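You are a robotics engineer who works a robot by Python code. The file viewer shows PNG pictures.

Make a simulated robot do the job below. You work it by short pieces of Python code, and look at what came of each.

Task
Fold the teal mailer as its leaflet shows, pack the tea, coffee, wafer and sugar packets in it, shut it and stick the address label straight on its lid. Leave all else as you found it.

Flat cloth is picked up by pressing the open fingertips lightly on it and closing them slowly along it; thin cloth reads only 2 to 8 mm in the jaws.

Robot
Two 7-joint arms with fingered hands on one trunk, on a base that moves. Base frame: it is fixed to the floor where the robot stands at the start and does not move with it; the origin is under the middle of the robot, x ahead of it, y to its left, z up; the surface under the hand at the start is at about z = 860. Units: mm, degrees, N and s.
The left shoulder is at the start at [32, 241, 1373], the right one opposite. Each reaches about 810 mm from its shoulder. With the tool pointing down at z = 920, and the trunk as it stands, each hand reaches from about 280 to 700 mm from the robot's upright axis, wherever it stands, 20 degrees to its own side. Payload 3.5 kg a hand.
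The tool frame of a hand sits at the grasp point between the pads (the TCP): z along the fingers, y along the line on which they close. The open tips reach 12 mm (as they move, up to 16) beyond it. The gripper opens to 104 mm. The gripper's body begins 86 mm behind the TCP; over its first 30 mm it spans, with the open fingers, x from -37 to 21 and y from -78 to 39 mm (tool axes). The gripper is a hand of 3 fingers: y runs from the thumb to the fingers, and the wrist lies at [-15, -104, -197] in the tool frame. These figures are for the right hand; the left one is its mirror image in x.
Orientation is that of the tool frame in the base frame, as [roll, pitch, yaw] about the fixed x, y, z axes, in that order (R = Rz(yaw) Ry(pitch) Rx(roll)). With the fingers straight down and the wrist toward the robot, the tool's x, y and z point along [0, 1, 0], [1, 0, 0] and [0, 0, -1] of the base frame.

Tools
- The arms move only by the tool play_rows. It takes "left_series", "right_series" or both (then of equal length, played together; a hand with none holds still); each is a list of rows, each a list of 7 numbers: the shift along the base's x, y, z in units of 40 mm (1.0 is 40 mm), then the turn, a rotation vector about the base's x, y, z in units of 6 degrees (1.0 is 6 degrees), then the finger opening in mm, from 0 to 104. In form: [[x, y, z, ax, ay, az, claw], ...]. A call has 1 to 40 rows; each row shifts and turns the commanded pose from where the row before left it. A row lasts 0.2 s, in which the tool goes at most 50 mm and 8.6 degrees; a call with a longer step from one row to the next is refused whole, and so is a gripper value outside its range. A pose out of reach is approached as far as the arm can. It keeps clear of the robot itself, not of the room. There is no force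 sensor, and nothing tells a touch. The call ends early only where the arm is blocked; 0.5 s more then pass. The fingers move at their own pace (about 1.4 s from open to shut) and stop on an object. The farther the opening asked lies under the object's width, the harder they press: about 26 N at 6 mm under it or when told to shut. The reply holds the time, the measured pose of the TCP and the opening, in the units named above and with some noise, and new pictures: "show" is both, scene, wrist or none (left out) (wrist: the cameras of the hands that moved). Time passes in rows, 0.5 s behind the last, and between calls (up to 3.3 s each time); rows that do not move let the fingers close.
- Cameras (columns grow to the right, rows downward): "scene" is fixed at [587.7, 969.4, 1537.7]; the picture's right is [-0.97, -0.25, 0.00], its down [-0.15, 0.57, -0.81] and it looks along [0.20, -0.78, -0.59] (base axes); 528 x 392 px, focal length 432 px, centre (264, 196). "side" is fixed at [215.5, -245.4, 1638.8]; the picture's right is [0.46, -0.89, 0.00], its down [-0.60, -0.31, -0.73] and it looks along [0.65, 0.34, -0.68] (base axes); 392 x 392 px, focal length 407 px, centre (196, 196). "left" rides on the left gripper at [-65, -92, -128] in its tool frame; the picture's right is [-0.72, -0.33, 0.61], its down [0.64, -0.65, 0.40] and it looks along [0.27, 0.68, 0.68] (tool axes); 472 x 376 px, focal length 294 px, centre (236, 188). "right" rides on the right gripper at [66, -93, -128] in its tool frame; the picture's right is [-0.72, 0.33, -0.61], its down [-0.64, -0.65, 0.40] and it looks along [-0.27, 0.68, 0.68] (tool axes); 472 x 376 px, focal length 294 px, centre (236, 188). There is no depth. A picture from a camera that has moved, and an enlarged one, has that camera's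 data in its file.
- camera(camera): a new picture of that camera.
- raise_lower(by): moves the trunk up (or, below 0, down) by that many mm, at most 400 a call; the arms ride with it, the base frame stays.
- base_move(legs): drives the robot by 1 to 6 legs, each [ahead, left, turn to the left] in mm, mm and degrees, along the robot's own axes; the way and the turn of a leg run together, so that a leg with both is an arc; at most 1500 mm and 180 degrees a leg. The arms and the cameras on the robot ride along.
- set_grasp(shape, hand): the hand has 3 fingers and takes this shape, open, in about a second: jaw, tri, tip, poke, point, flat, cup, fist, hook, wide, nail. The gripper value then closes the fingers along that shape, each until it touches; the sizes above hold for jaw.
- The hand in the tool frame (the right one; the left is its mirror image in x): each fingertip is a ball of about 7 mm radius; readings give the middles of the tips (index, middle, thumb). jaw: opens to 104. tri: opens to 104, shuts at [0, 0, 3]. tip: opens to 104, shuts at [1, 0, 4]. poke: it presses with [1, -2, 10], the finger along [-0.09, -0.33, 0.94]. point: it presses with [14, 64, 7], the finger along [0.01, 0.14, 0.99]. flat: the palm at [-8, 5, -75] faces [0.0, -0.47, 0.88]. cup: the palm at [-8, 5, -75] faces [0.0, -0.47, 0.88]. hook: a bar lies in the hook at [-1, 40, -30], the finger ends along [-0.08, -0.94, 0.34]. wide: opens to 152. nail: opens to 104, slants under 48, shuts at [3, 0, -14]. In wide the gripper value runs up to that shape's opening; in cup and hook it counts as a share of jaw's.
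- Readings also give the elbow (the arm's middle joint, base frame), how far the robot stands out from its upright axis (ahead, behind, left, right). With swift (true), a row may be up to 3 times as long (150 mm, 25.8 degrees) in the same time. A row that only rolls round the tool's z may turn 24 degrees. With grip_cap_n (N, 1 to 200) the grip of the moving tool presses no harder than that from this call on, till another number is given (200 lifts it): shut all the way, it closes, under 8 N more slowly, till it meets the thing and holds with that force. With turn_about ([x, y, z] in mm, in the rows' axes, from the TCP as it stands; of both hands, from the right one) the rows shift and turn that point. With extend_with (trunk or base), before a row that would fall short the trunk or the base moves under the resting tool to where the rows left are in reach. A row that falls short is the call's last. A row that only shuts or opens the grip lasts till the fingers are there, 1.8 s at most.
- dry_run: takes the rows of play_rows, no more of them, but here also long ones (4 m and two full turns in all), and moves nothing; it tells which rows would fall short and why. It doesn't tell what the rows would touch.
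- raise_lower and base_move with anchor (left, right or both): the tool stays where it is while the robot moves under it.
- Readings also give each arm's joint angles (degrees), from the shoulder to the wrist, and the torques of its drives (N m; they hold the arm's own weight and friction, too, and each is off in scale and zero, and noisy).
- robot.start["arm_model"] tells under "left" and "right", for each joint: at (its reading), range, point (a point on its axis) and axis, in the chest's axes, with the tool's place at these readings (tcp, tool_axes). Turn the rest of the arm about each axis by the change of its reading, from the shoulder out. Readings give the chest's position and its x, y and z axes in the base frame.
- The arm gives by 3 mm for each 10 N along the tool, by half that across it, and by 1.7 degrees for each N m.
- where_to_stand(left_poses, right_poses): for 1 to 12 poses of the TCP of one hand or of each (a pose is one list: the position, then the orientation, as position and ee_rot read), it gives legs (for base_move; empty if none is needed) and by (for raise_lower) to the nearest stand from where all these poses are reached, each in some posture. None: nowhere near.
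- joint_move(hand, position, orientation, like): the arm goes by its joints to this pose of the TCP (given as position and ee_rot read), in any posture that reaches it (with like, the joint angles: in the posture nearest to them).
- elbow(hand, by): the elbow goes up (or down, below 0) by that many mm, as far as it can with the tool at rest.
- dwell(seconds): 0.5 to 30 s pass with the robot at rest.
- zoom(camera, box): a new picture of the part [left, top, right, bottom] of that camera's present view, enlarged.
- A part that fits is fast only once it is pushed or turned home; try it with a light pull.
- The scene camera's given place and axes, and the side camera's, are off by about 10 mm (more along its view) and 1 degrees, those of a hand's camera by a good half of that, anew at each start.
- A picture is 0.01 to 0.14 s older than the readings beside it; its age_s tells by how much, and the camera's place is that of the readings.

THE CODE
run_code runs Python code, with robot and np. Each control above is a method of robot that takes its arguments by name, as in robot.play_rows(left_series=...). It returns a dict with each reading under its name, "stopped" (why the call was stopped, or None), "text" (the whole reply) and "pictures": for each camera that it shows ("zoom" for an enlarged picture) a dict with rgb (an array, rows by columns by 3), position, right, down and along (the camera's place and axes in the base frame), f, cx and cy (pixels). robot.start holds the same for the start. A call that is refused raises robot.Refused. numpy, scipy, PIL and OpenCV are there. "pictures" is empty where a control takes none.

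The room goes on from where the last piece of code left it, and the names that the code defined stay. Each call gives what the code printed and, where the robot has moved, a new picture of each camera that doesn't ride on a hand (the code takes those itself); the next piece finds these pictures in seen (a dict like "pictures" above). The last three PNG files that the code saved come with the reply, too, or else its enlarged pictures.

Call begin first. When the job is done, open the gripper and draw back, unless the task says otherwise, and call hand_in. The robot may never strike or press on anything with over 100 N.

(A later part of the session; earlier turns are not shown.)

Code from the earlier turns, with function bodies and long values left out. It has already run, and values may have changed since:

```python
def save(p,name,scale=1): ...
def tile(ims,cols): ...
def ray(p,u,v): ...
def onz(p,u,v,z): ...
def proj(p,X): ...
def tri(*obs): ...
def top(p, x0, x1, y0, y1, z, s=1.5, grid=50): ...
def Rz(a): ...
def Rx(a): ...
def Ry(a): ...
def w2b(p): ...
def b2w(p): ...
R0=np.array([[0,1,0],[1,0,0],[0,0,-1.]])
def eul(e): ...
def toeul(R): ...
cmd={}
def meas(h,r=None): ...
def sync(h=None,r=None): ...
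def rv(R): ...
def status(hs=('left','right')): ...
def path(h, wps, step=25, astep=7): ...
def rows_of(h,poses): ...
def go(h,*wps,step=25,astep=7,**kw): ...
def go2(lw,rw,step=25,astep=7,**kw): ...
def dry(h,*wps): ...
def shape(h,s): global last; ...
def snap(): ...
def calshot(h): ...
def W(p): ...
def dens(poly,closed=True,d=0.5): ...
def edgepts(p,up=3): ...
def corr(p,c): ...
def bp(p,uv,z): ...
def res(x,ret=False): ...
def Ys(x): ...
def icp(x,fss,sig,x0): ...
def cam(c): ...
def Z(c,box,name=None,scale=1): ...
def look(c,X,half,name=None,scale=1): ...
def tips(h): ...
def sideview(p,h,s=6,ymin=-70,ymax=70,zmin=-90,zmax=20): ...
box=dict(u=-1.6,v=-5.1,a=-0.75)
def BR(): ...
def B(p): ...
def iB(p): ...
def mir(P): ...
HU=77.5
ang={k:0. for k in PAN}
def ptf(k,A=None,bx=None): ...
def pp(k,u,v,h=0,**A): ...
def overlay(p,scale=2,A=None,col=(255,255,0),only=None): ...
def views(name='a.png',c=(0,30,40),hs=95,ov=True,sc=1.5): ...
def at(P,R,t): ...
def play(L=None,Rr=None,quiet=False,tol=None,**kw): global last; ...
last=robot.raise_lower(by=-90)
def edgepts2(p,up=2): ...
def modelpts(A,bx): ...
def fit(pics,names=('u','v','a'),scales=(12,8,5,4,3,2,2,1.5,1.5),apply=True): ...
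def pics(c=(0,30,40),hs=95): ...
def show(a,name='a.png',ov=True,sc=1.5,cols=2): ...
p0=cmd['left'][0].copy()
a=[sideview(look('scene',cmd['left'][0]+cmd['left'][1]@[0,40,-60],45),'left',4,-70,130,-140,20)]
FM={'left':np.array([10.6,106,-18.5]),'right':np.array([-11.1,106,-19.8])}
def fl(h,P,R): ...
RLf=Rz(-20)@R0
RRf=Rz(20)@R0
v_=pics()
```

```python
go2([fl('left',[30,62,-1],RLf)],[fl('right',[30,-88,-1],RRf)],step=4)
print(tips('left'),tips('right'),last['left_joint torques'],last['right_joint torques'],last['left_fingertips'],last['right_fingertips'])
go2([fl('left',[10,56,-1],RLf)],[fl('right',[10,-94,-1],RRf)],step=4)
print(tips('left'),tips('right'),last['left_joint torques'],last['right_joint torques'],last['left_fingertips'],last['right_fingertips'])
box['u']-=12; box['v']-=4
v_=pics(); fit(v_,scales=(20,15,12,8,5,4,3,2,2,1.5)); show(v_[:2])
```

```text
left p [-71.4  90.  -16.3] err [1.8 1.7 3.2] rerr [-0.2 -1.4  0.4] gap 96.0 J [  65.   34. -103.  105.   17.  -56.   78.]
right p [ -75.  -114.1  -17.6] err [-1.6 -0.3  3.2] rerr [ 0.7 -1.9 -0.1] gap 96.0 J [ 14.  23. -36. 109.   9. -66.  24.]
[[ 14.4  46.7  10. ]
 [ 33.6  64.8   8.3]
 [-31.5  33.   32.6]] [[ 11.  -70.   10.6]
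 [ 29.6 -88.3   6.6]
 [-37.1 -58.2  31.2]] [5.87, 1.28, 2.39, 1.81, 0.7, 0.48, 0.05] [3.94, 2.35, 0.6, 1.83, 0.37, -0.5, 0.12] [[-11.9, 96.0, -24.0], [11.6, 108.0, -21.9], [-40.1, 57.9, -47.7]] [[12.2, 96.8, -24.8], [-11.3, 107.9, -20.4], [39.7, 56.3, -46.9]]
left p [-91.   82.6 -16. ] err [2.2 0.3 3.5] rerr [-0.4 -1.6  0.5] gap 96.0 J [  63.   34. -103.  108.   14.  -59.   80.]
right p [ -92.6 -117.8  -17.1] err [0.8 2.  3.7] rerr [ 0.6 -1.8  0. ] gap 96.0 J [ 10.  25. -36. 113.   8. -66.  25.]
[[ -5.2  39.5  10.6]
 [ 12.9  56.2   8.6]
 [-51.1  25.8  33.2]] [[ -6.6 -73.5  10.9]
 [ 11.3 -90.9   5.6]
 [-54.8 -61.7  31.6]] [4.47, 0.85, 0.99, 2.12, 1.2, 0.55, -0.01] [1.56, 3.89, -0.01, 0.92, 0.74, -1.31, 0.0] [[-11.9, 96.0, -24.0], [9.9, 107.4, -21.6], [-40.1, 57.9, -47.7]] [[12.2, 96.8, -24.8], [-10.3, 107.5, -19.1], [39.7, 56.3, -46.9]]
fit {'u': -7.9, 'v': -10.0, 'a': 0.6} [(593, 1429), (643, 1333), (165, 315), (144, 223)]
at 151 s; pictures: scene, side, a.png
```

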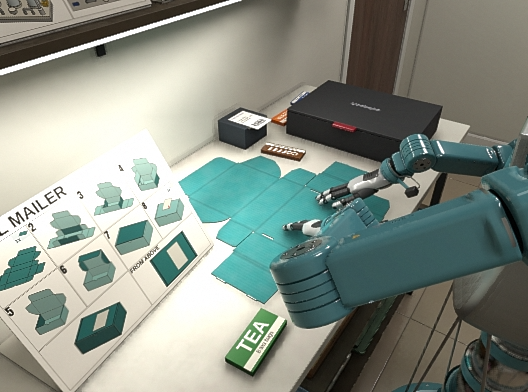

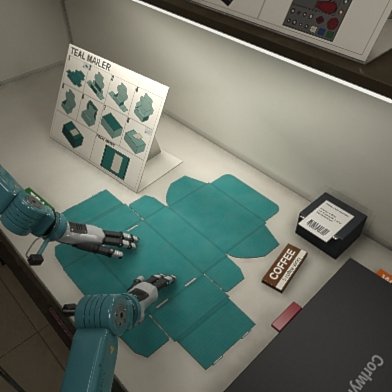

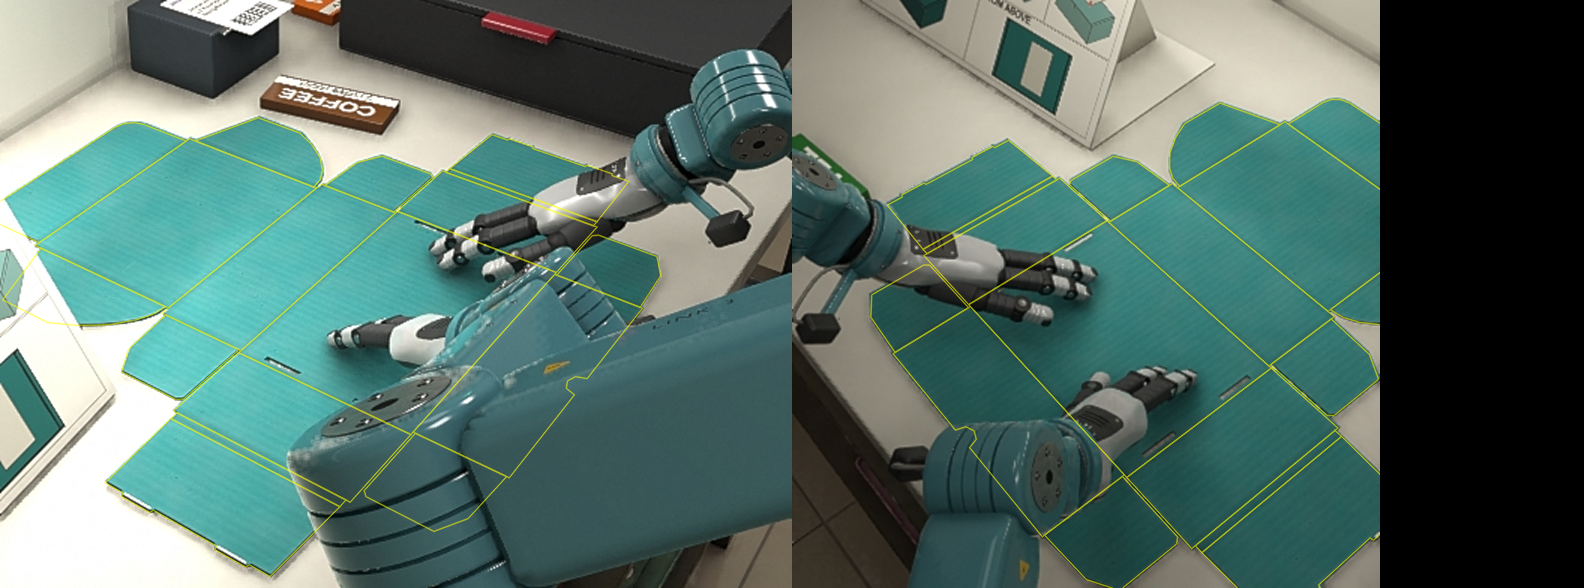

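```python
go2([fl('left',[10,56,40],RLf),([-20,200,90],R0)],[fl('right',[10,-94,40],RRf),([-20,-225,90],R0)])
shape('left','nail'); shape('right','nail')
go2([(None,None,46,1),(None,None,46,3)],[(None,None,46,1),(None,None,46,3)]); print(last['left_fingertips'],last['right_fingertips'])
NI={h:np.array(last[h+'_fingertips'][0]) for h in cmd}
RP=BR()@Ry(6)@R0
def ni(h,P,R): return (at(P,R,NI[h]),R)
go2([ni('left',B([88,220,60]),RP),ni('left',B([88,220,16]),RP)],[ni('right',B([88,-220,60]),RP),ni('right',B([88,-220,16]),RP)],step=15)
print(iB(tips('left')),iB(tips('right')))
a=[look('left',tips('left')[0],70),look('right',tips('right')[0],70),look('scene',tips('left')[0]+[0,0,30],50),look('side',tips('left')[0]+[0,0,30],50)]
show(a,ov=False,sc=1.2)
```

```text
left p [-18.7 202.4  87. ] err [ 1.3  2.4 -3. ] rerr [ 0.  -0.1  0.2] gap 96.0 J [ 77.  48. -95. 112.  35. -65.  77.]
right p [ -21.3 -225.9   90.7] err [-1.3 -0.9  0.7] rerr [ 0.1 -0.2  0.1] gap 96.0 J [ 22.  28. -21. 116.  17. -87.  30.]
left nail [[-1.3, 60.1, 1.7], [9.0, -3.5, -45.0], [-9.9, -51.7, 4.6]] 93.9
right nail [[0.1, 59.8, 1.9], [-10.0, -4.0, -46.2], [9.5, -51.5, 3.7]] 100.1
left p [-18.9 202.4  86.6] err [ 1.1  2.4 -3.4] rerr [ 0.  -0.1  0.2] gap 45.9 J [ 77.  48. -95. 112.  35. -65.  77.]
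right p [ -21.5 -225.6   90.6] err [-1.5 -0.6  0.6] rerr [ 0.1 -0.2  0.1] gap 45.6 J [ 22.  28. -21. 116.  17. -87.  30.]
[[-1.1, 30.5, -13.5], [8.6, -4.3, -46.6], [-1.3, -31.5, -14.5]] [[1.2, 30.3, -15.1], [-8.8, -4.3, -47.3], [0.3, -31.0, -15.6]]
left p [ 46.7 214.    4.6] err [ 0.4  2.4 -1.2] rerr [-0.   0.2 -0.1] gap 45.9 J [ 73.  36. -98.  80.  46. -50.  64.]
right p [  49.6 -232.2    2.3] err [-1.  -1.6 -1.8] rerr [ 0.1 -0.1 -0.1] gap 45.6 J [ 32.  21. -25.  83.  19. -72.  22.]
[[ 88.5 222.3  14.7]
 [ 57.5 232.1  51.4]
 [ 27.  222.2  22.4]] [[  87.  -221.6   14.2]
 [  55.9 -231.6   49.8]
 [  26.1 -222.5   21. ]]
at 161 s; pictures: scene, side, a.png
```

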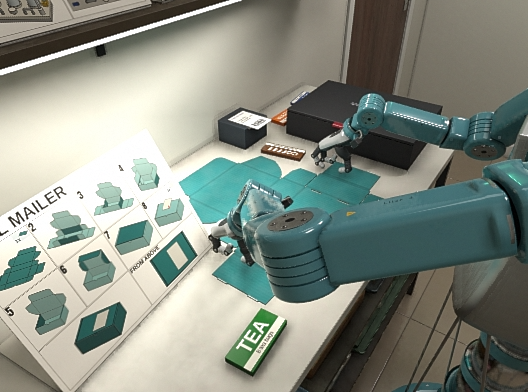

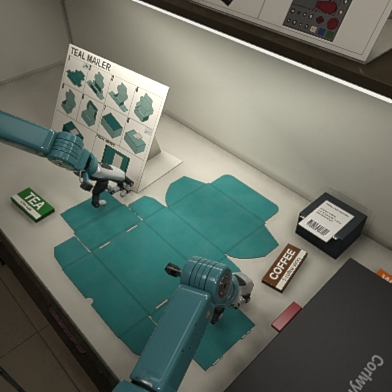

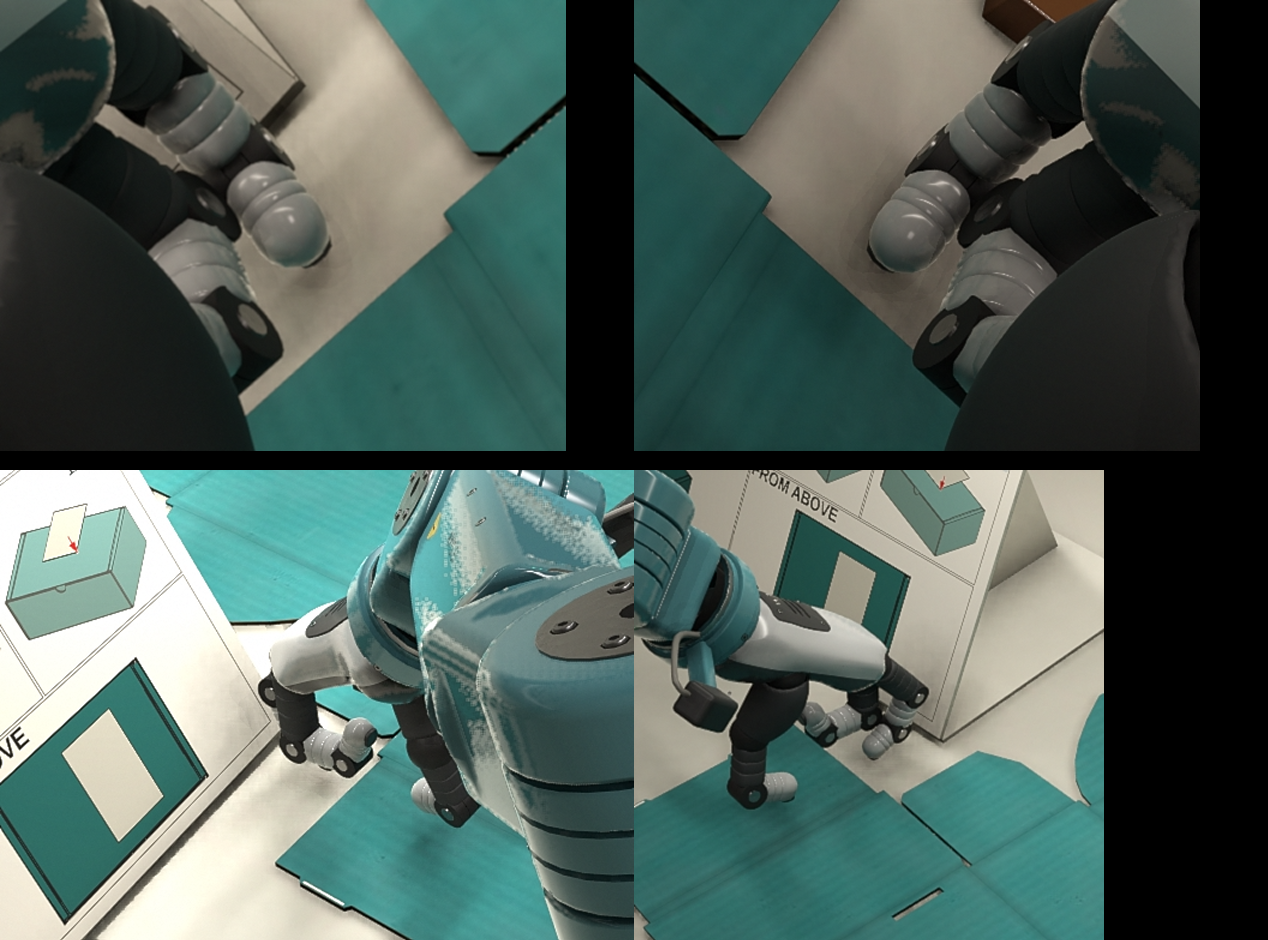

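```python
def tq(h): return np.array(last[h+'_joint torques'])
for z in (10,8,6.5):
    go2([ni('left',B([86,218,z]),RP)],[ni('right',B([87,-218,z]),RP)],quiet=True); print(z,iB(tips('left')[0]),iB(tips('right')[0]),tq('left'),tq('right'))
go2([ni('left',B([54,218,6.5]),RP)],[ni('right',B([55,-218,6.5]),RP)],step=4); print(iB(tips('left')[0]),iB(tips('right')[0]),tq('left'),tq('right'))
a=[look('left',tips('left')[0],70),look('right',tips('right')[0],70)]
box['u']-=22
v_=pics(); fit(v_,scales=(20,15,12,8,5,4,3,2,2,1.5)); show(a,'b.png',ov=False);show(v_[:2])
```

```text
10 [ 87.4 220.3   7. ] [  84.2 -218.1    9.9] [12.6  2.2  5.3  0.2 -0.1  0.6  0.1] [13.7  3.   2.2  5.8 -0.1  0.4  0.1]
8 [ 87.6 220.    7. ] [  86.6 -219.3    6.3] [11.8  2.   5.2  0.7 -0.3  0.4  0.2] [12.6  2.6  2.   4.9 -0.1  0.3  0.1]
6.5 [ 87.6 219.8   7. ] [  85.4 -221.6    7.2] [10.1  1.9  4.   0.7  0.2  0.3  0. ] [11.8  1.8  1.6  4.5  0.   0.3  0.1]
left p [ 15.  209.4  -3.2] err [2.8 0.1 0.5] rerr [-0.1 -0.2 -0.2] gap 45.5 J [ 71.  39. -98.  89.  40. -52.  70.]
right p [  18.3 -228.9   -4.1] err [0.8 0.1 1.3] rerr [ 0.2 -0.5 -0.1] gap 44.8 J [ 26.  24. -25.  91.  18. -73.  26.]
[ 56.3 217.8   6. ] [  53.9 -218.     7.2] [ 9.3  3.7  3.2  1.3  0.3 -0.   0. ] [ 8.8  3.2  1.2  3.3  0.1 -0.4 -0. ]
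fit {'u': -32.9, 'v': -9.6, 'a': 0.1} [(562, 1436), (586, 1148), (279, 463), (312, 367)]
at 165 s; pictures: scene, side, b.png, a.png
```

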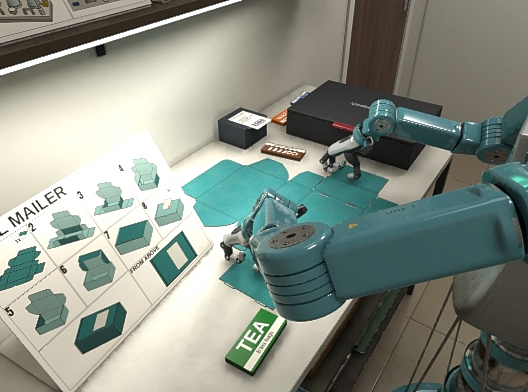

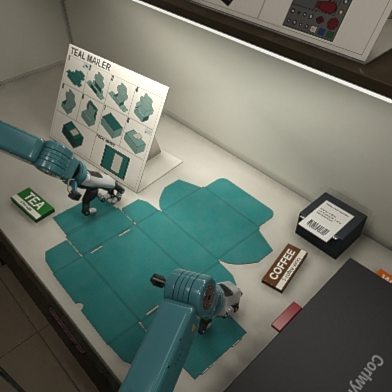

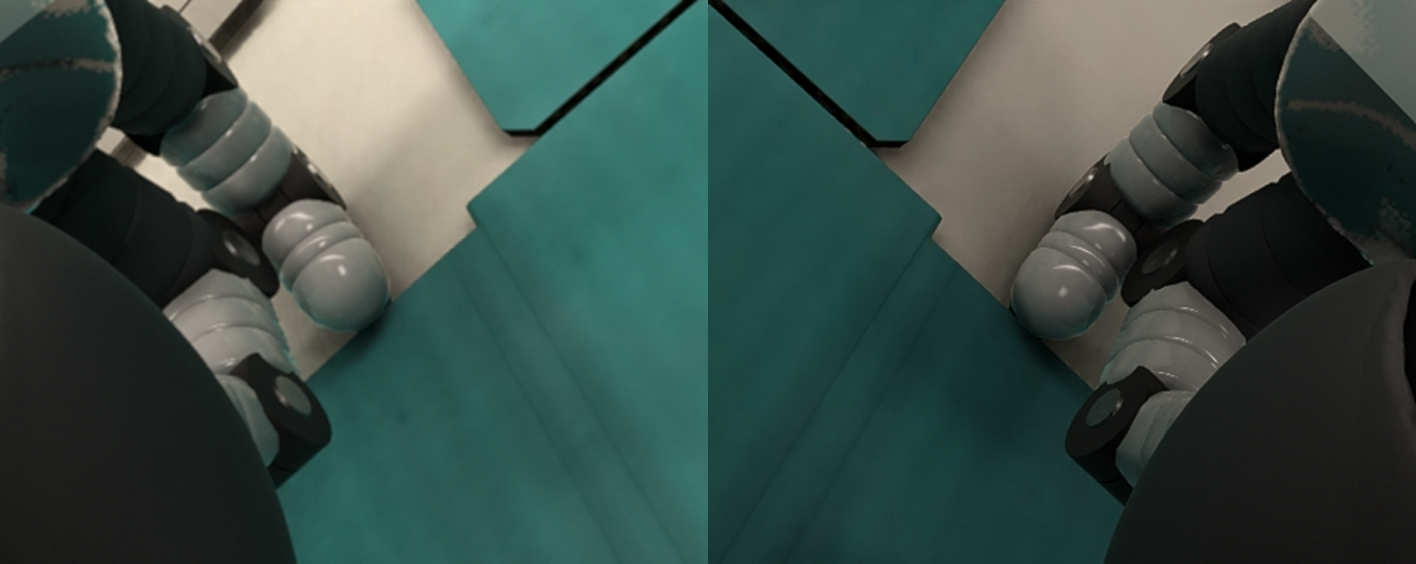

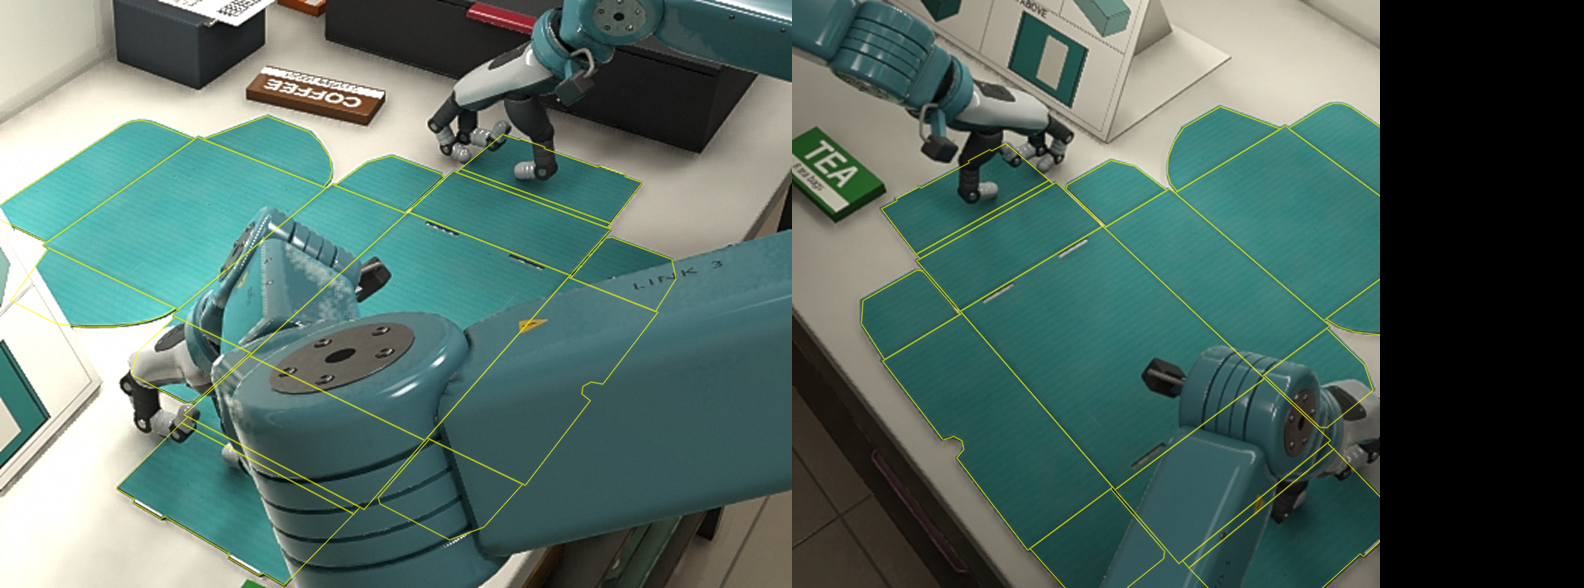

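```python
pl=cmd['left'][0].copy(); pr=cmd['right'][0].copy()
go2([(pl+[-67,0,0.5],)],[(pr+[-68,0,0.5],)],step=6)
box['u']-=67
go2([(pl+[-60,0,1],),(pl+[-60,0,50],)],[(pr+[-60,0,1],),(pr+[-60,0,50],)],step=15)
v_=pics(); fit(v_); show(v_)
```

```text
left p [-51.6 212.   -3.6] err [ 3.2  2.7 -0.4] rerr [-0.1 -0.2 -0.2] gap 45.5 J [ 68.  47. -99. 105.  30. -59.  79.]
right p [ -49.  -228.6   -2.7] err [1.5 0.3 2.2] rerr [ 0.2 -0.6 -0.1] gap 45.7 J [ 14.  28. -24. 108.  15. -76.  30.]
left p [-46.  210.9  44.9] err [ 1.8  1.6 -1.4] rerr [0.1 0.2 0. ] gap 45.6 J [ 73.  49. -97. 110.  37. -63.  76.]
right p [ -44.1 -229.7   44.3] err [-1.6 -0.7 -0.3] rerr [ 0.1 -0.1  0. ] gap 44.8 J [ 19.  29. -22. 112.  19. -85.  30.]
fit {'u': -100.1, 'v': -9.2, 'a': 0.1} [(479, 1178), (461, 903), (337, 558), (363, 435)]
at 170 s; pictures: scene, side, a.png
```

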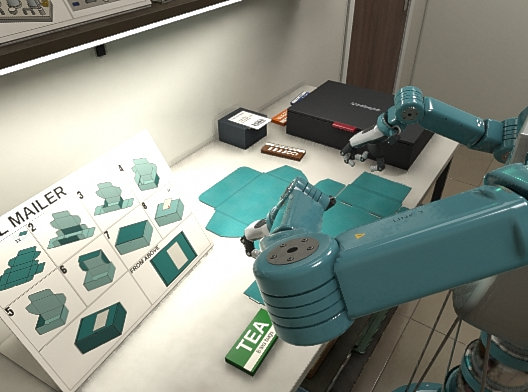

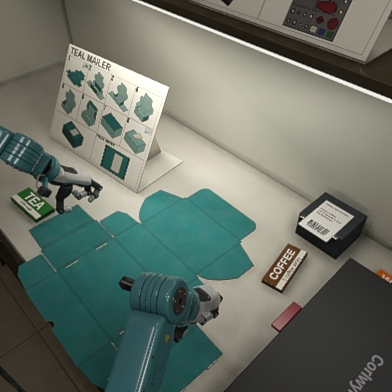

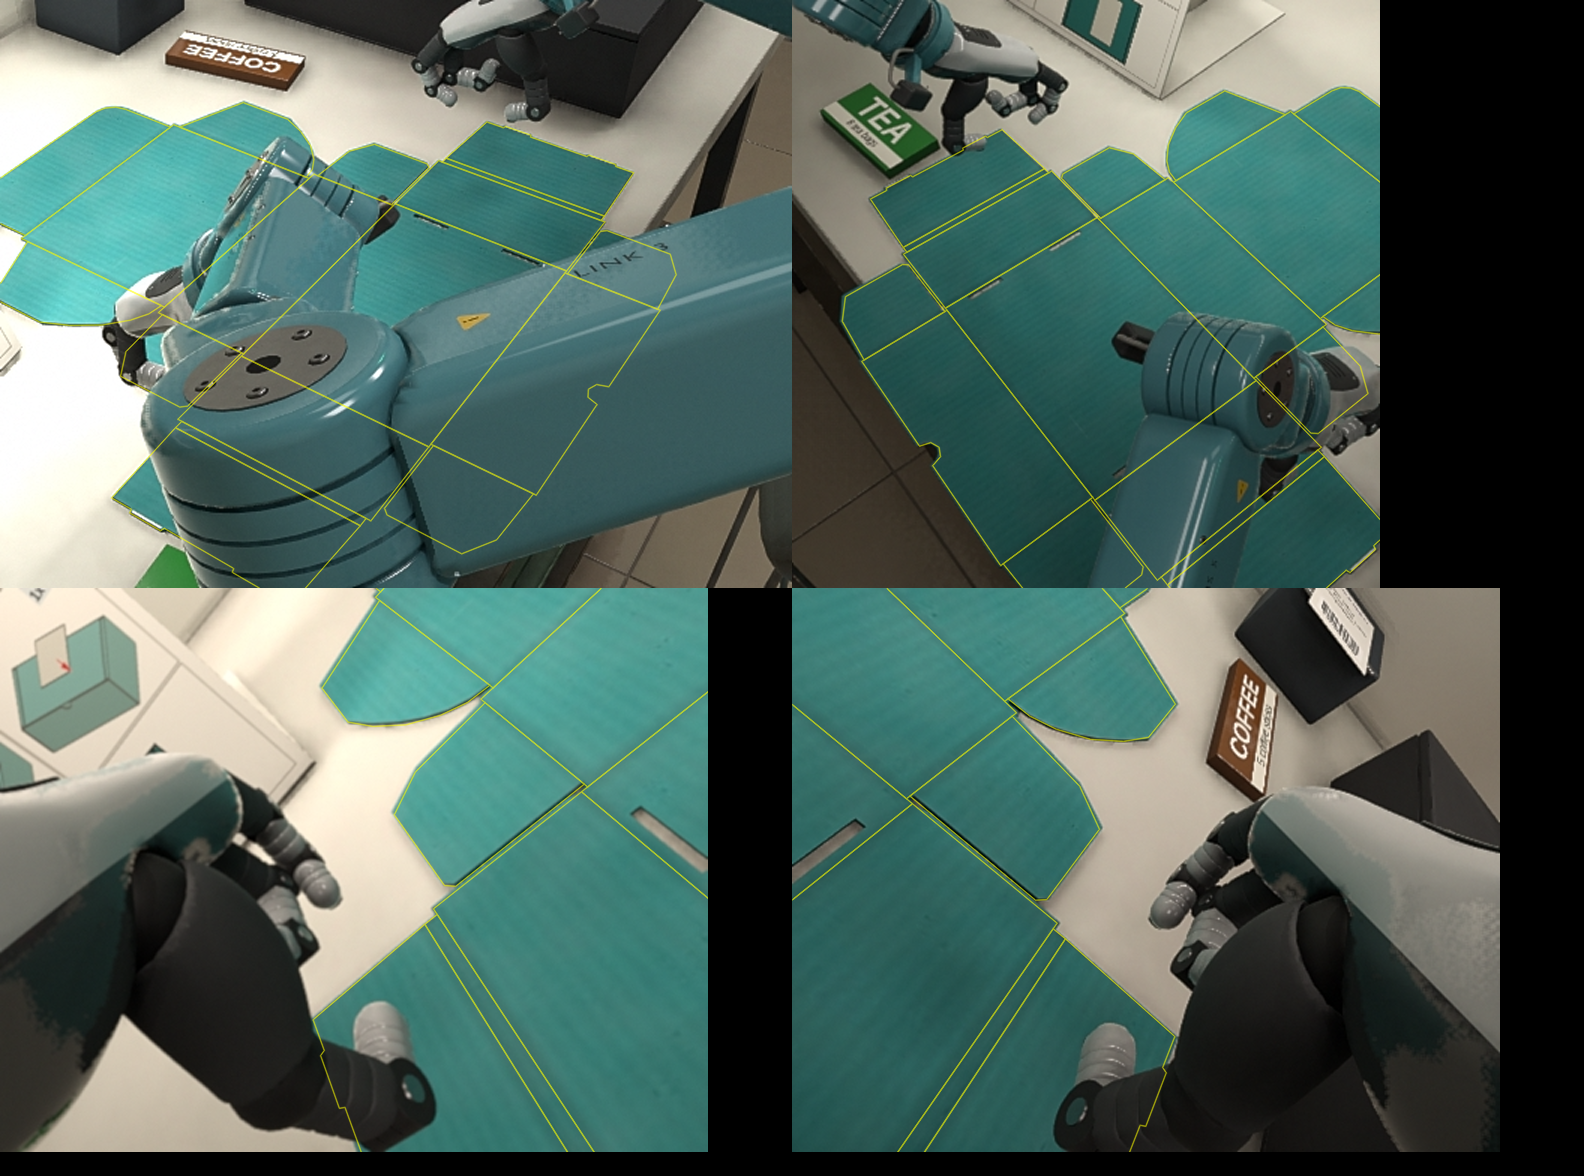

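```python
go2([([-40,210,110],R0)],[([-60,-200,110],R0)])
last=robot.base_move(legs=[[-80,0,0]]); sync(); print(b2w([*last['robot x, y, heading'][:2],860]),last['robot x, y, heading'])
shape('left','flat')
RLf=BR()@Rz(-85)@R0
RT=BR()@Rz(10)@Ry(-22)@R0
NT={h:np.array([0.3 if h=='right' else -1.3,-31,-15]) for h in cmd}
def nt(h,P,R): return (at(P,R,NT[h]),R)
print(dry('left',fl('left',B([45,50,80]),RLf),fl('left',B([45,50,0]),RLf)))
print(dry('right',nt('right',B([-175,-40,80]),RT),nt('right',B([-175,-40,-11]),RT),nt('right',B([-140,-40,-11]),RT)))
```

```text
left p [-39.4 212.5 108.7] err [ 0.6  2.5 -1.3] rerr [-0.1 -0.1  0. ] gap 46.0 J [ 77.  53. -93. 119.  36. -68.  77.]
right p [ -60.9 -201.4  108.7] err [-0.9 -1.4 -1.3] rerr [0.4 0.  0.2] gap 44.8 J [ 20.  28. -23. 126.  15. -95.  35.]
[-591.8   -6.1    0. ] [151.8, 354.1, -20.6]
left flat [[-10.4, 94.1, -22.0], [11.4, 98.7, -10.8], [-49.3, 52.5, -46.9]] 96.3
every row is in reach
left fingertips at the last pose, as now bent (base frame): [[651.0, 215.0, 861.0], [669.0, 204.0, 851.0], [625.0, 265.0, 886.0]]
right hand would fall short: row 2 (row 2: the arm would meet the robot's body; short by 14.0 mm and 2.0 degrees; another posture of the arm reaches the last pose; with extend_with the robot looks for a place from which the rows are in reach)
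right fingertips at the last pose, as now bent (base frame): [[519.0, 172.0, 869.0], [474.0, 172.0, 888.0], [463.0, 184.0, 849.0]]
at 173 s; pictures: scene, side
```

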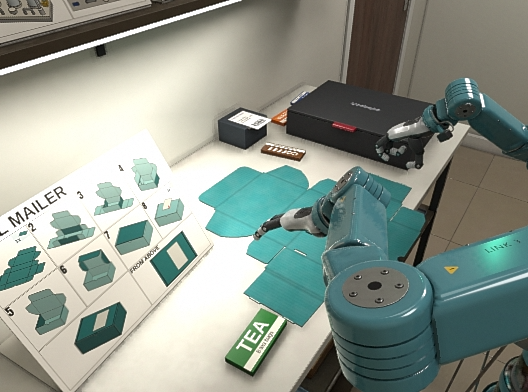

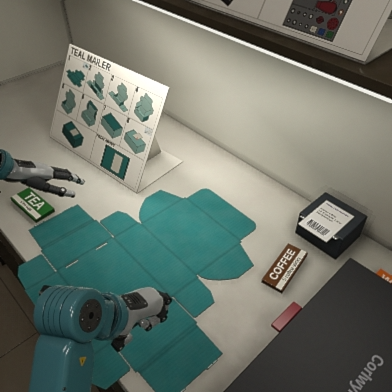

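```python
RT=BR()@Rz(30)@Ry(-22)@R0
print(dry('right',nt('right',B([-170,-75,80]),RT),nt('right',B([-170,-75,-11]),RT),nt('right',B([-140,-65,-11]),RT)))
go('left',fl('left',B([45,50,80]),RLf),fl('left',B([45,50,25]),RLf)); print(last['left_fingertips'],tq('left'))
FM['left']=np.array(last['left_fingertips'][1])
go('left',fl('left',B([45,50,0]),RLf),step=6); print(iB(tips('left')),tq('left'))
go('right',nt('right',B([-170,-75,80]),RT),nt('right',B([-170,-75,20]),RT))
go('right',nt('right',B([-170,-75,-10]),RT),nt('right',B([-140,-65,-10]),RT),step=8); print(iB(tips('right')),tq('right'))
v_=pics((-60,0,20),80); show(v_)
```

```text
every row is in reach
right fingertips at the last pose, as now bent (base frame): [[510.0, 169.0, 869.0], [468.0, 153.0, 888.0], [454.0, 161.0, 849.0]]
left p [-75.5 142.2   6. ] err [-0.5 -3.2 -0.5] rerr [0.1 0.1 0.1] gap 0.3 J [ 70.  30. -91.  62. 115. -50. -71.]
[[-11.9, 98.3, -26.0], [9.4, 106.6, -19.1], [-40.1, 55.8, -46.8]] [13.8  3.   5.   1.   0.5  0.4  0.2]
left p [-74.9 144.1 -17.4] err [-1.  -2.1  1.7] rerr [-1.1 -0.1  0.1] gap 0.3 J [ 67.  28. -89.  57. 116. -50. -76.]
[[22.3 54.9 10.5]
 [44.7 45.5  8.2]
 [-9.7 95.1 30.5]] [10.4  2.3  3.   0.9  0.1  0.3  0.1]
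right p [-239.2  -66.9   15.9] err [ 0.9  0.6 -1.8] rerr [ 0.  -0.  -0.4] gap 45.1 J [ -7.  29. -41. 126. -12. -43.  30.]
right p [-210.   -58.5  -12.4] err [ 0.1 -1.  -0.1] rerr [ 0.2  0.  -0.4] gap 46.3 J [ -1.  26. -43. 116. -12. -39.  32.]
[[ -90.2  -37.6   13. ]
 [-124.5  -67.7   29.8]
 [-140.2  -66.    -9.6]] [ 6.2  0.8  1.4  6.2 -0.4  0.9  0.1]
at 184 s; pictures: scene, side, a.png
```

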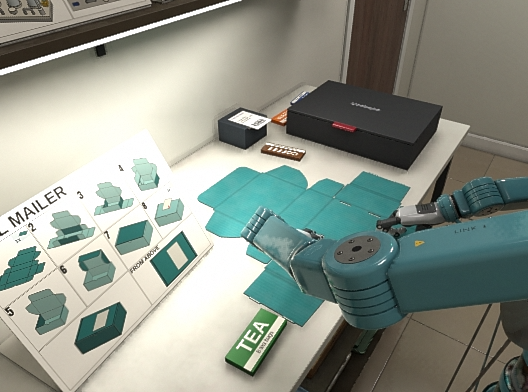

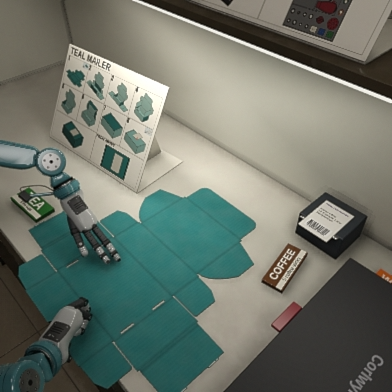

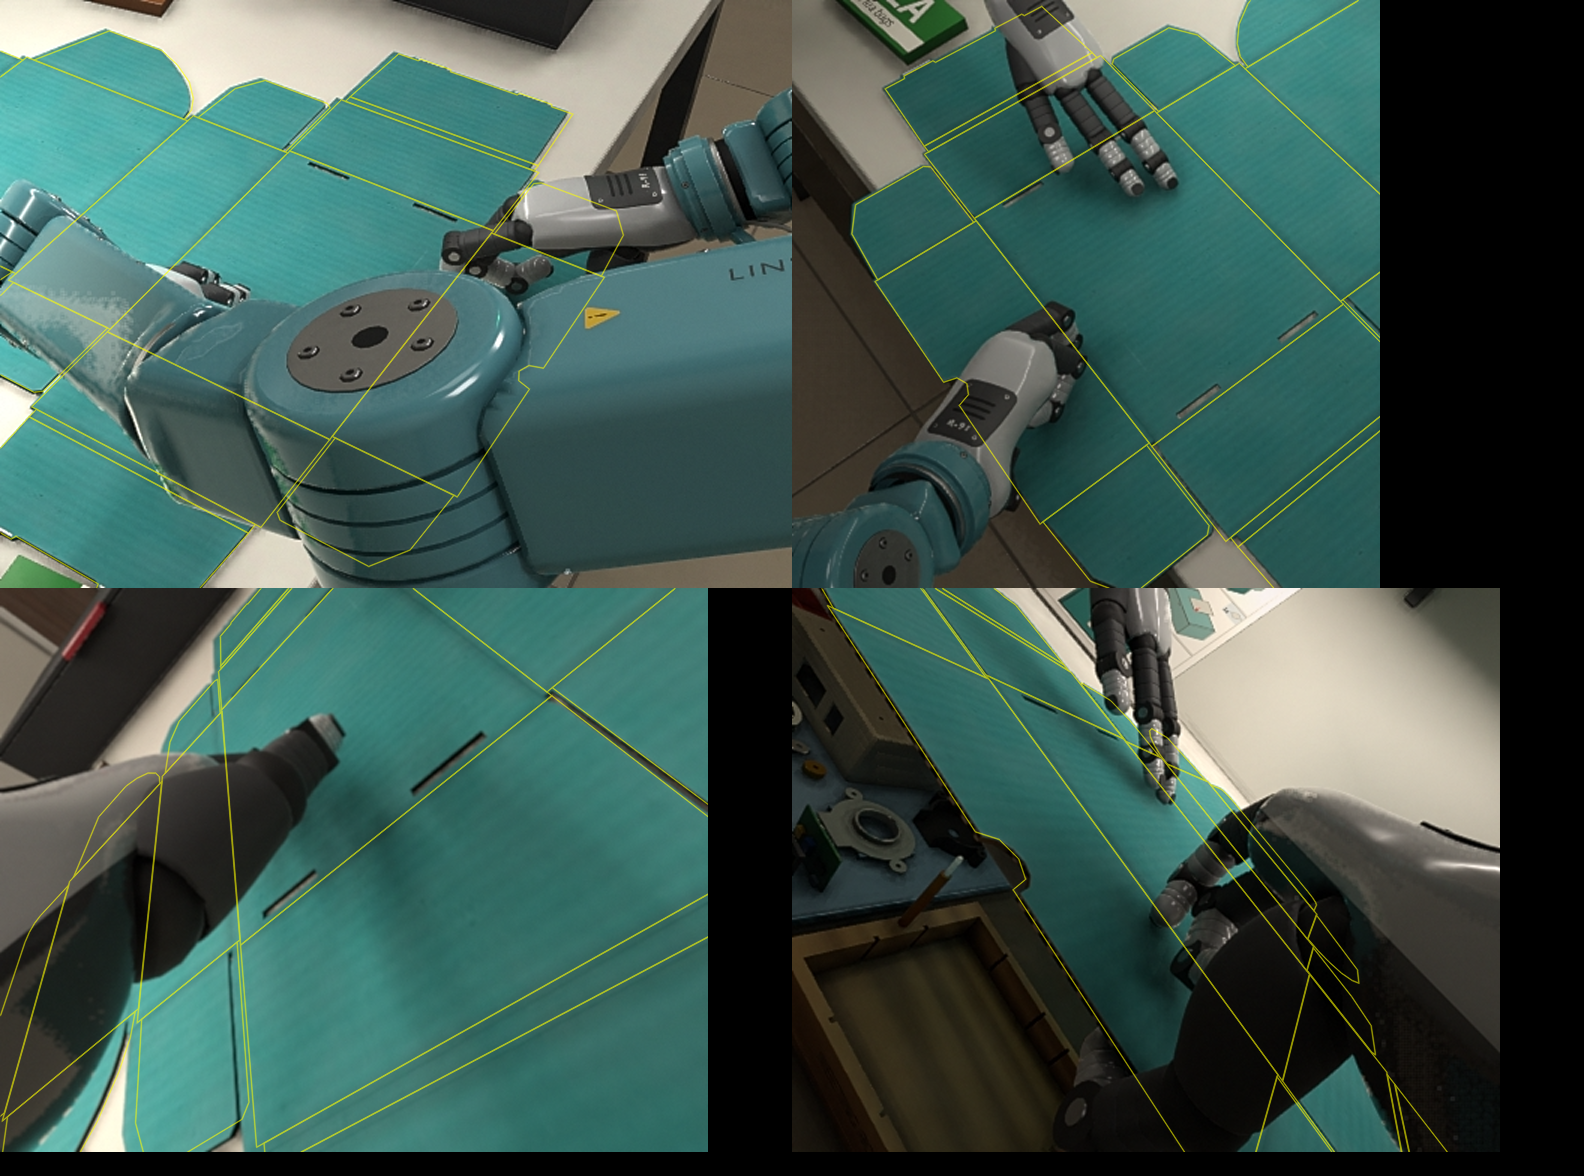

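```python
def arcF(th,r=63,v=-65,off=9): return pp('front',-HU-r,v,-off,front=th)
print(tq('right'),tq('left'))
go('right',*[nt('right',arcF(t),RT) for t in (5,10,15,20,25,30)]); print(tq('right'),tq('left'))
ang['front']=30
v_=pics((-30,0,20),80); show(v_)
```

```text
[ 6.2  0.8  1.4  6.2 -0.4  0.9  0.1] [ 8.2  3.8  1.3 -1.  -0.8 -0.1  0.1]
right p [-205.9  -57.6   22.4] err [ 0.7 -0.2 -0.5] rerr [ 0.1 -0.2 -0.5] gap 46.3 J [  1.  28. -42. 122.  -8. -45.  30.]
[ 6.7  0.5  2.1  7.7 -0.4  1.1  0.2] [ 7.8  3.6  0.4 -0.1 -0.9 -0.3  0.1]
at 185 s; pictures: scene, side, a.png
```

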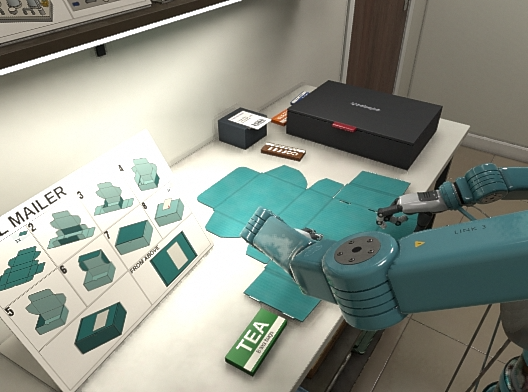

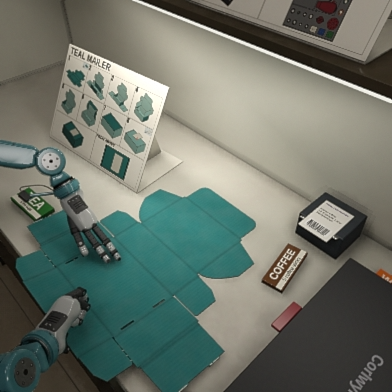

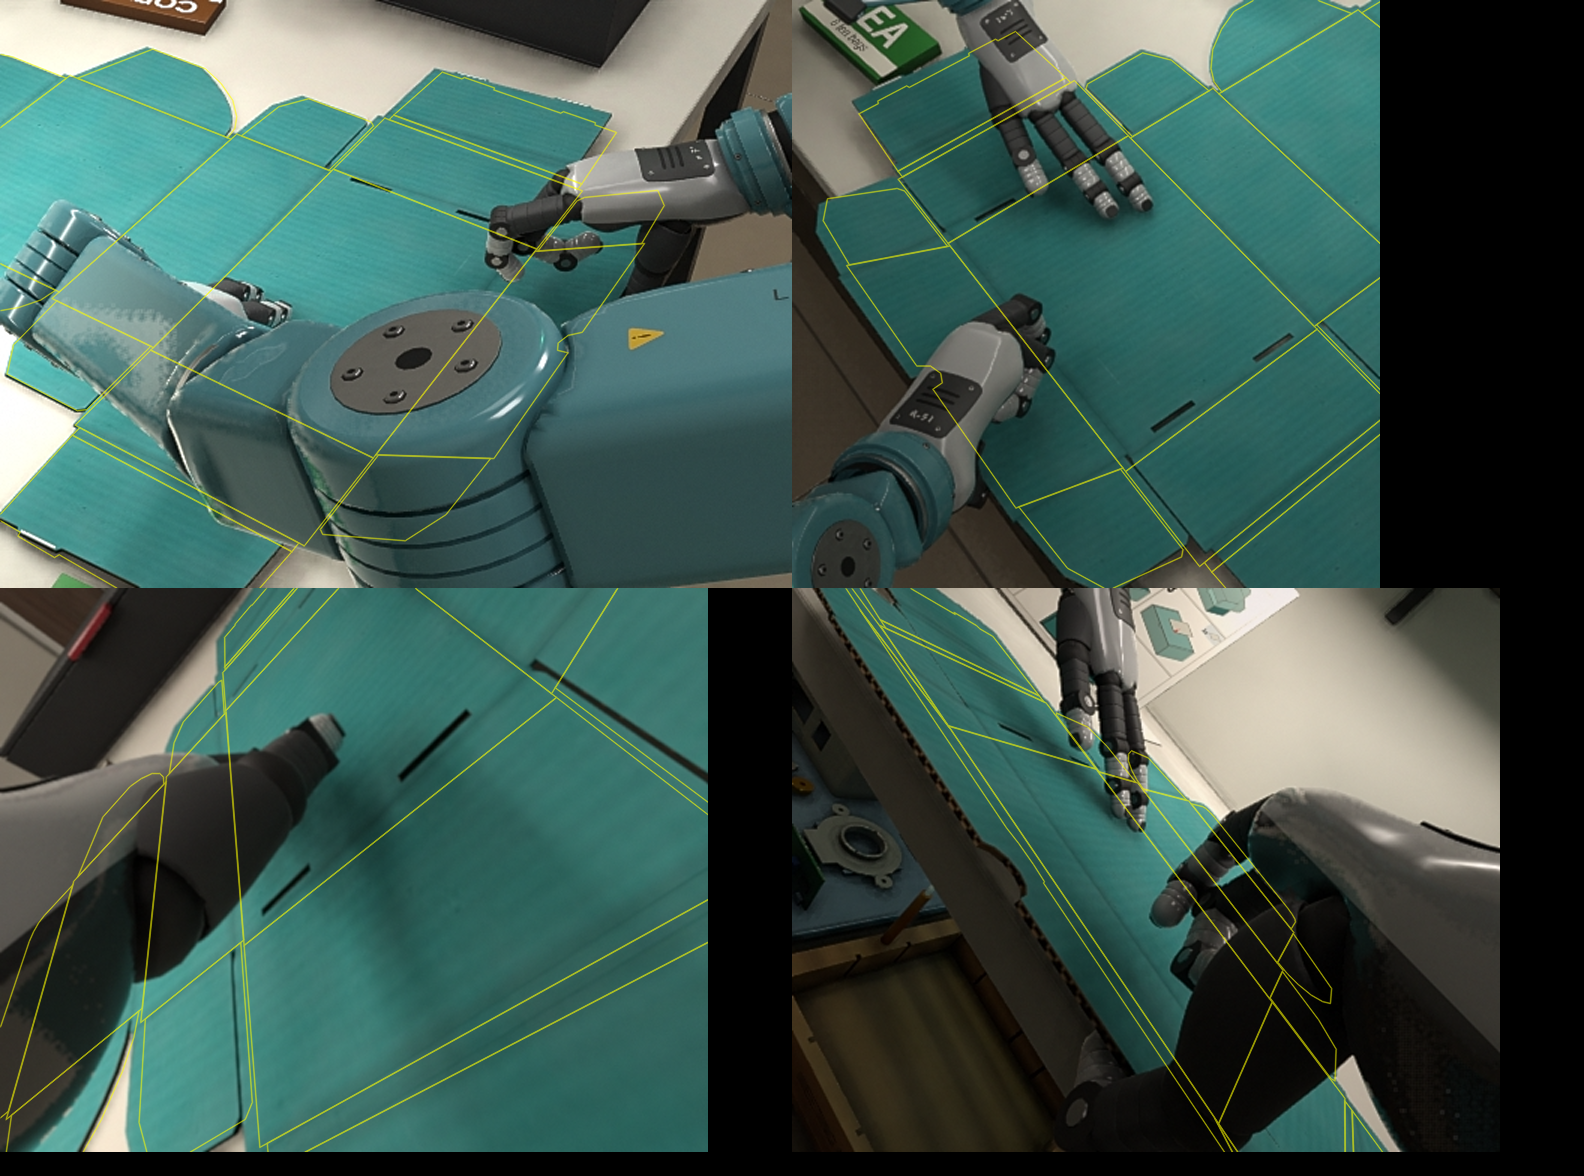

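```python
go('right',*[nt('right',arcF(t),RT) for t in (20,10,0,-2)],quiet=True); ang['front']=0
go('left',fl('left',B([45,50,60]),RLf),(B([-42,95,70]),BR()@Rz(-90)@R0))
shape('left','jaw'); RL=BR()@Rz(-90)@R0
go('left',(B([-42,95,25]),RL,104,4)); print(tq('left'),last['left_fingertips'])
go('left',(B([-42,95,8]),RL,104),step=5); print(tq('left'),iB(tips('left')))
go('right',*[nt('right',arcF(t),RT) for t in (5,10,15,20,25,30,35,40)]); print(tq('right'),tq('left'))
ang['front']=40
v_=pics((-30,0,20),80); show(v_)
```

```text
left p [-143.9   86.2   67.8] err [-1.8  0.5 -2.2] rerr [ 0.1 -0.1  0.2] gap 0.3 J [ 79.  36. -98.  90. 105. -45. -49.]
left jaw [[-5.8, 59.6, 2.3], [11.2, 60.4, 4.3], [-9.1, -50.7, 3.6]] 99.5
left p [-141.7   84.8   22.4] err [ 0.4 -0.9 -2.6] rerr [ 0.  -0.1  0.2] gap 101.5 J [ 73.  33. -98.  84. 105. -43. -54.]
[11.9  1.9  5.6  1.2  0.4  0.5  0.2] [[-5.6, 56.9, 2.7], [11.8, 59.1, 4.0], [0.7, -60.7, 1.1]]
left p [-141.4   83.2   12.8] err [ 0.7 -2.5  4.8] rerr [-1.3 -0.4  0.2] gap 102.3 J [ 71.  32. -97.  82. 106. -42. -57.]
[ 7.1  2.1  1.8 -0.5 -0.3 -0.   0.1] [[-46.6  35.6  11.4]
 [-31.1  34.6  11.2]
 [-40.8 153.2  10.3]]
right p [-201.3  -56.5   30.1] err [ 0.3  0.9 -2.7] rerr [ 0.2 -0.3 -0.4] gap 45.6 J [  2.  28. -42. 122.  -7. -46.  30.]
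[ 7.4 -0.1  1.9  8.5 -0.4  1.4  0.3] [ 7.3  1.8  1.  -0.2 -0.5 -0.3  0.1]
at 197 s; pictures: scene, side, a.png
```

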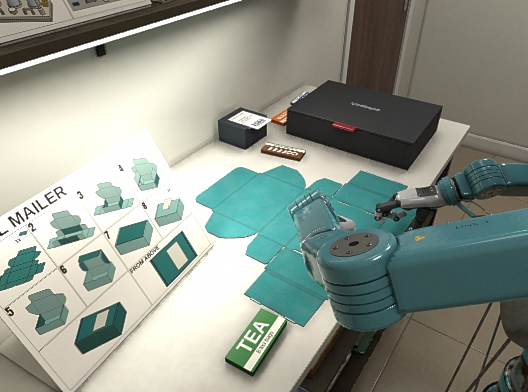

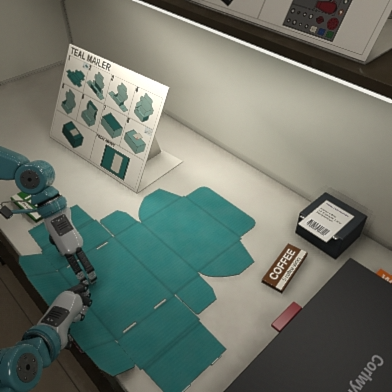

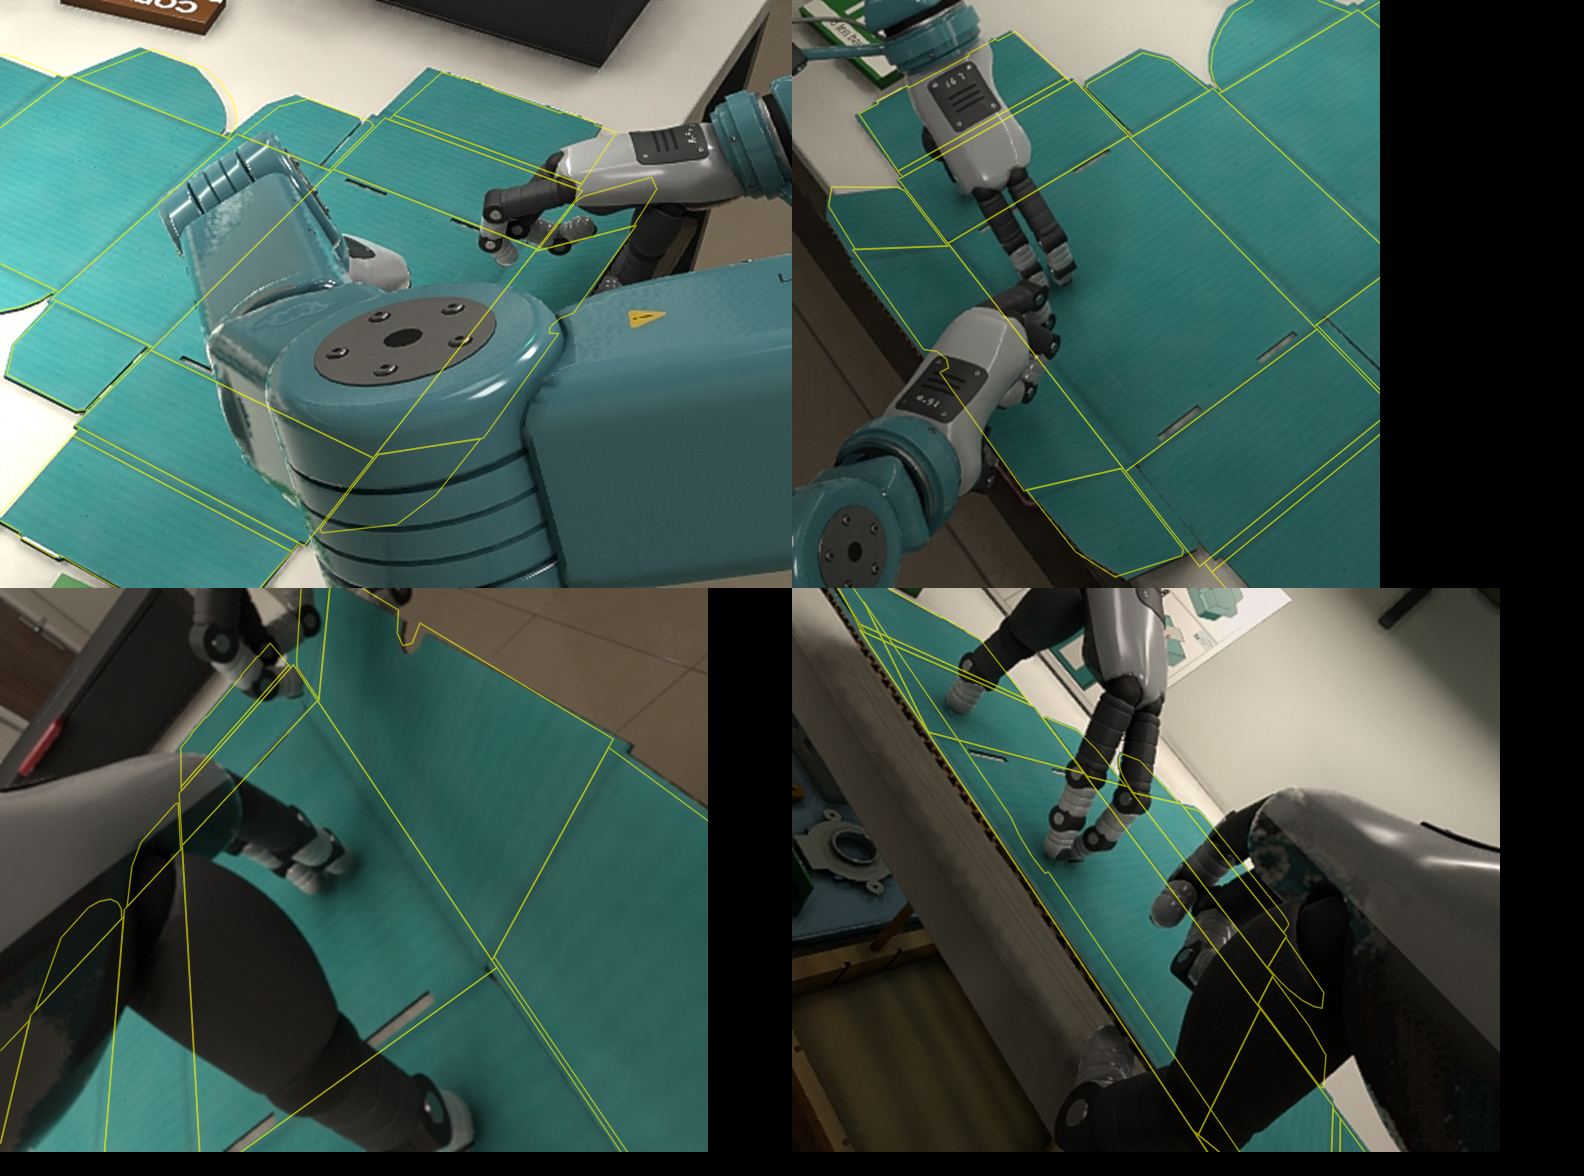

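```python
box['u']+=2.5
go('right',*[nt('right',arcF(t),RT) for t in np.arange(45,86,5)]); print(tq('right'),tq('left'))
ang['front']=83
v_=pics((-30,0,20),80); fit(v_,('u','v','a','front')); show(v_)
go('right',*[nt('right',arcF(t),RT) for t in np.arange(75,29,-7)]); print(tq('right'),tq('left'))
ang['front']=55
v_=pics((-30,0,20),80); fit(v_,('front',),scales=(20,15,12,8,5,3,2)); show(v_,'b.png')
```

```text
right p [-162.4  -56.5   60. ] err [-2.9  0.9 -1.2] rerr [ 0.3 -0.1 -0.5] gap 45.9 J [ 11.  27. -41. 121.   1. -52.  27.]
[10.2  0.6  3.3  6.7 -0.8  1.2  0.1] [ 6.8  3.3 -0.6 -0.2 -0.7 -1.3  0.1]
fit {'u': -94.4, 'v': -8.0, 'a': 2.0, 'front': 77.2} [(591, 1475), (447, 870), (374, 476), (258, 354)]
right p [-196.2  -59.5   24.8] err [ 1.2  1.1 -1.2] rerr [ 0.  -0.1 -0.5] gap 46.2 J [  2.  27. -42. 121.  -6. -46.  29.]
[ 4.9  0.5  1.2  5.9 -0.2  0.6  0.1] [ 6.4  3.2 -0.2  0.1 -0.5 -1.   0. ]
fit {'front': 49.9} [(596, 1390), (427, 877), (308, 433), (246, 424)]
at 209 s; pictures: scene, side, a.png, b.png
```

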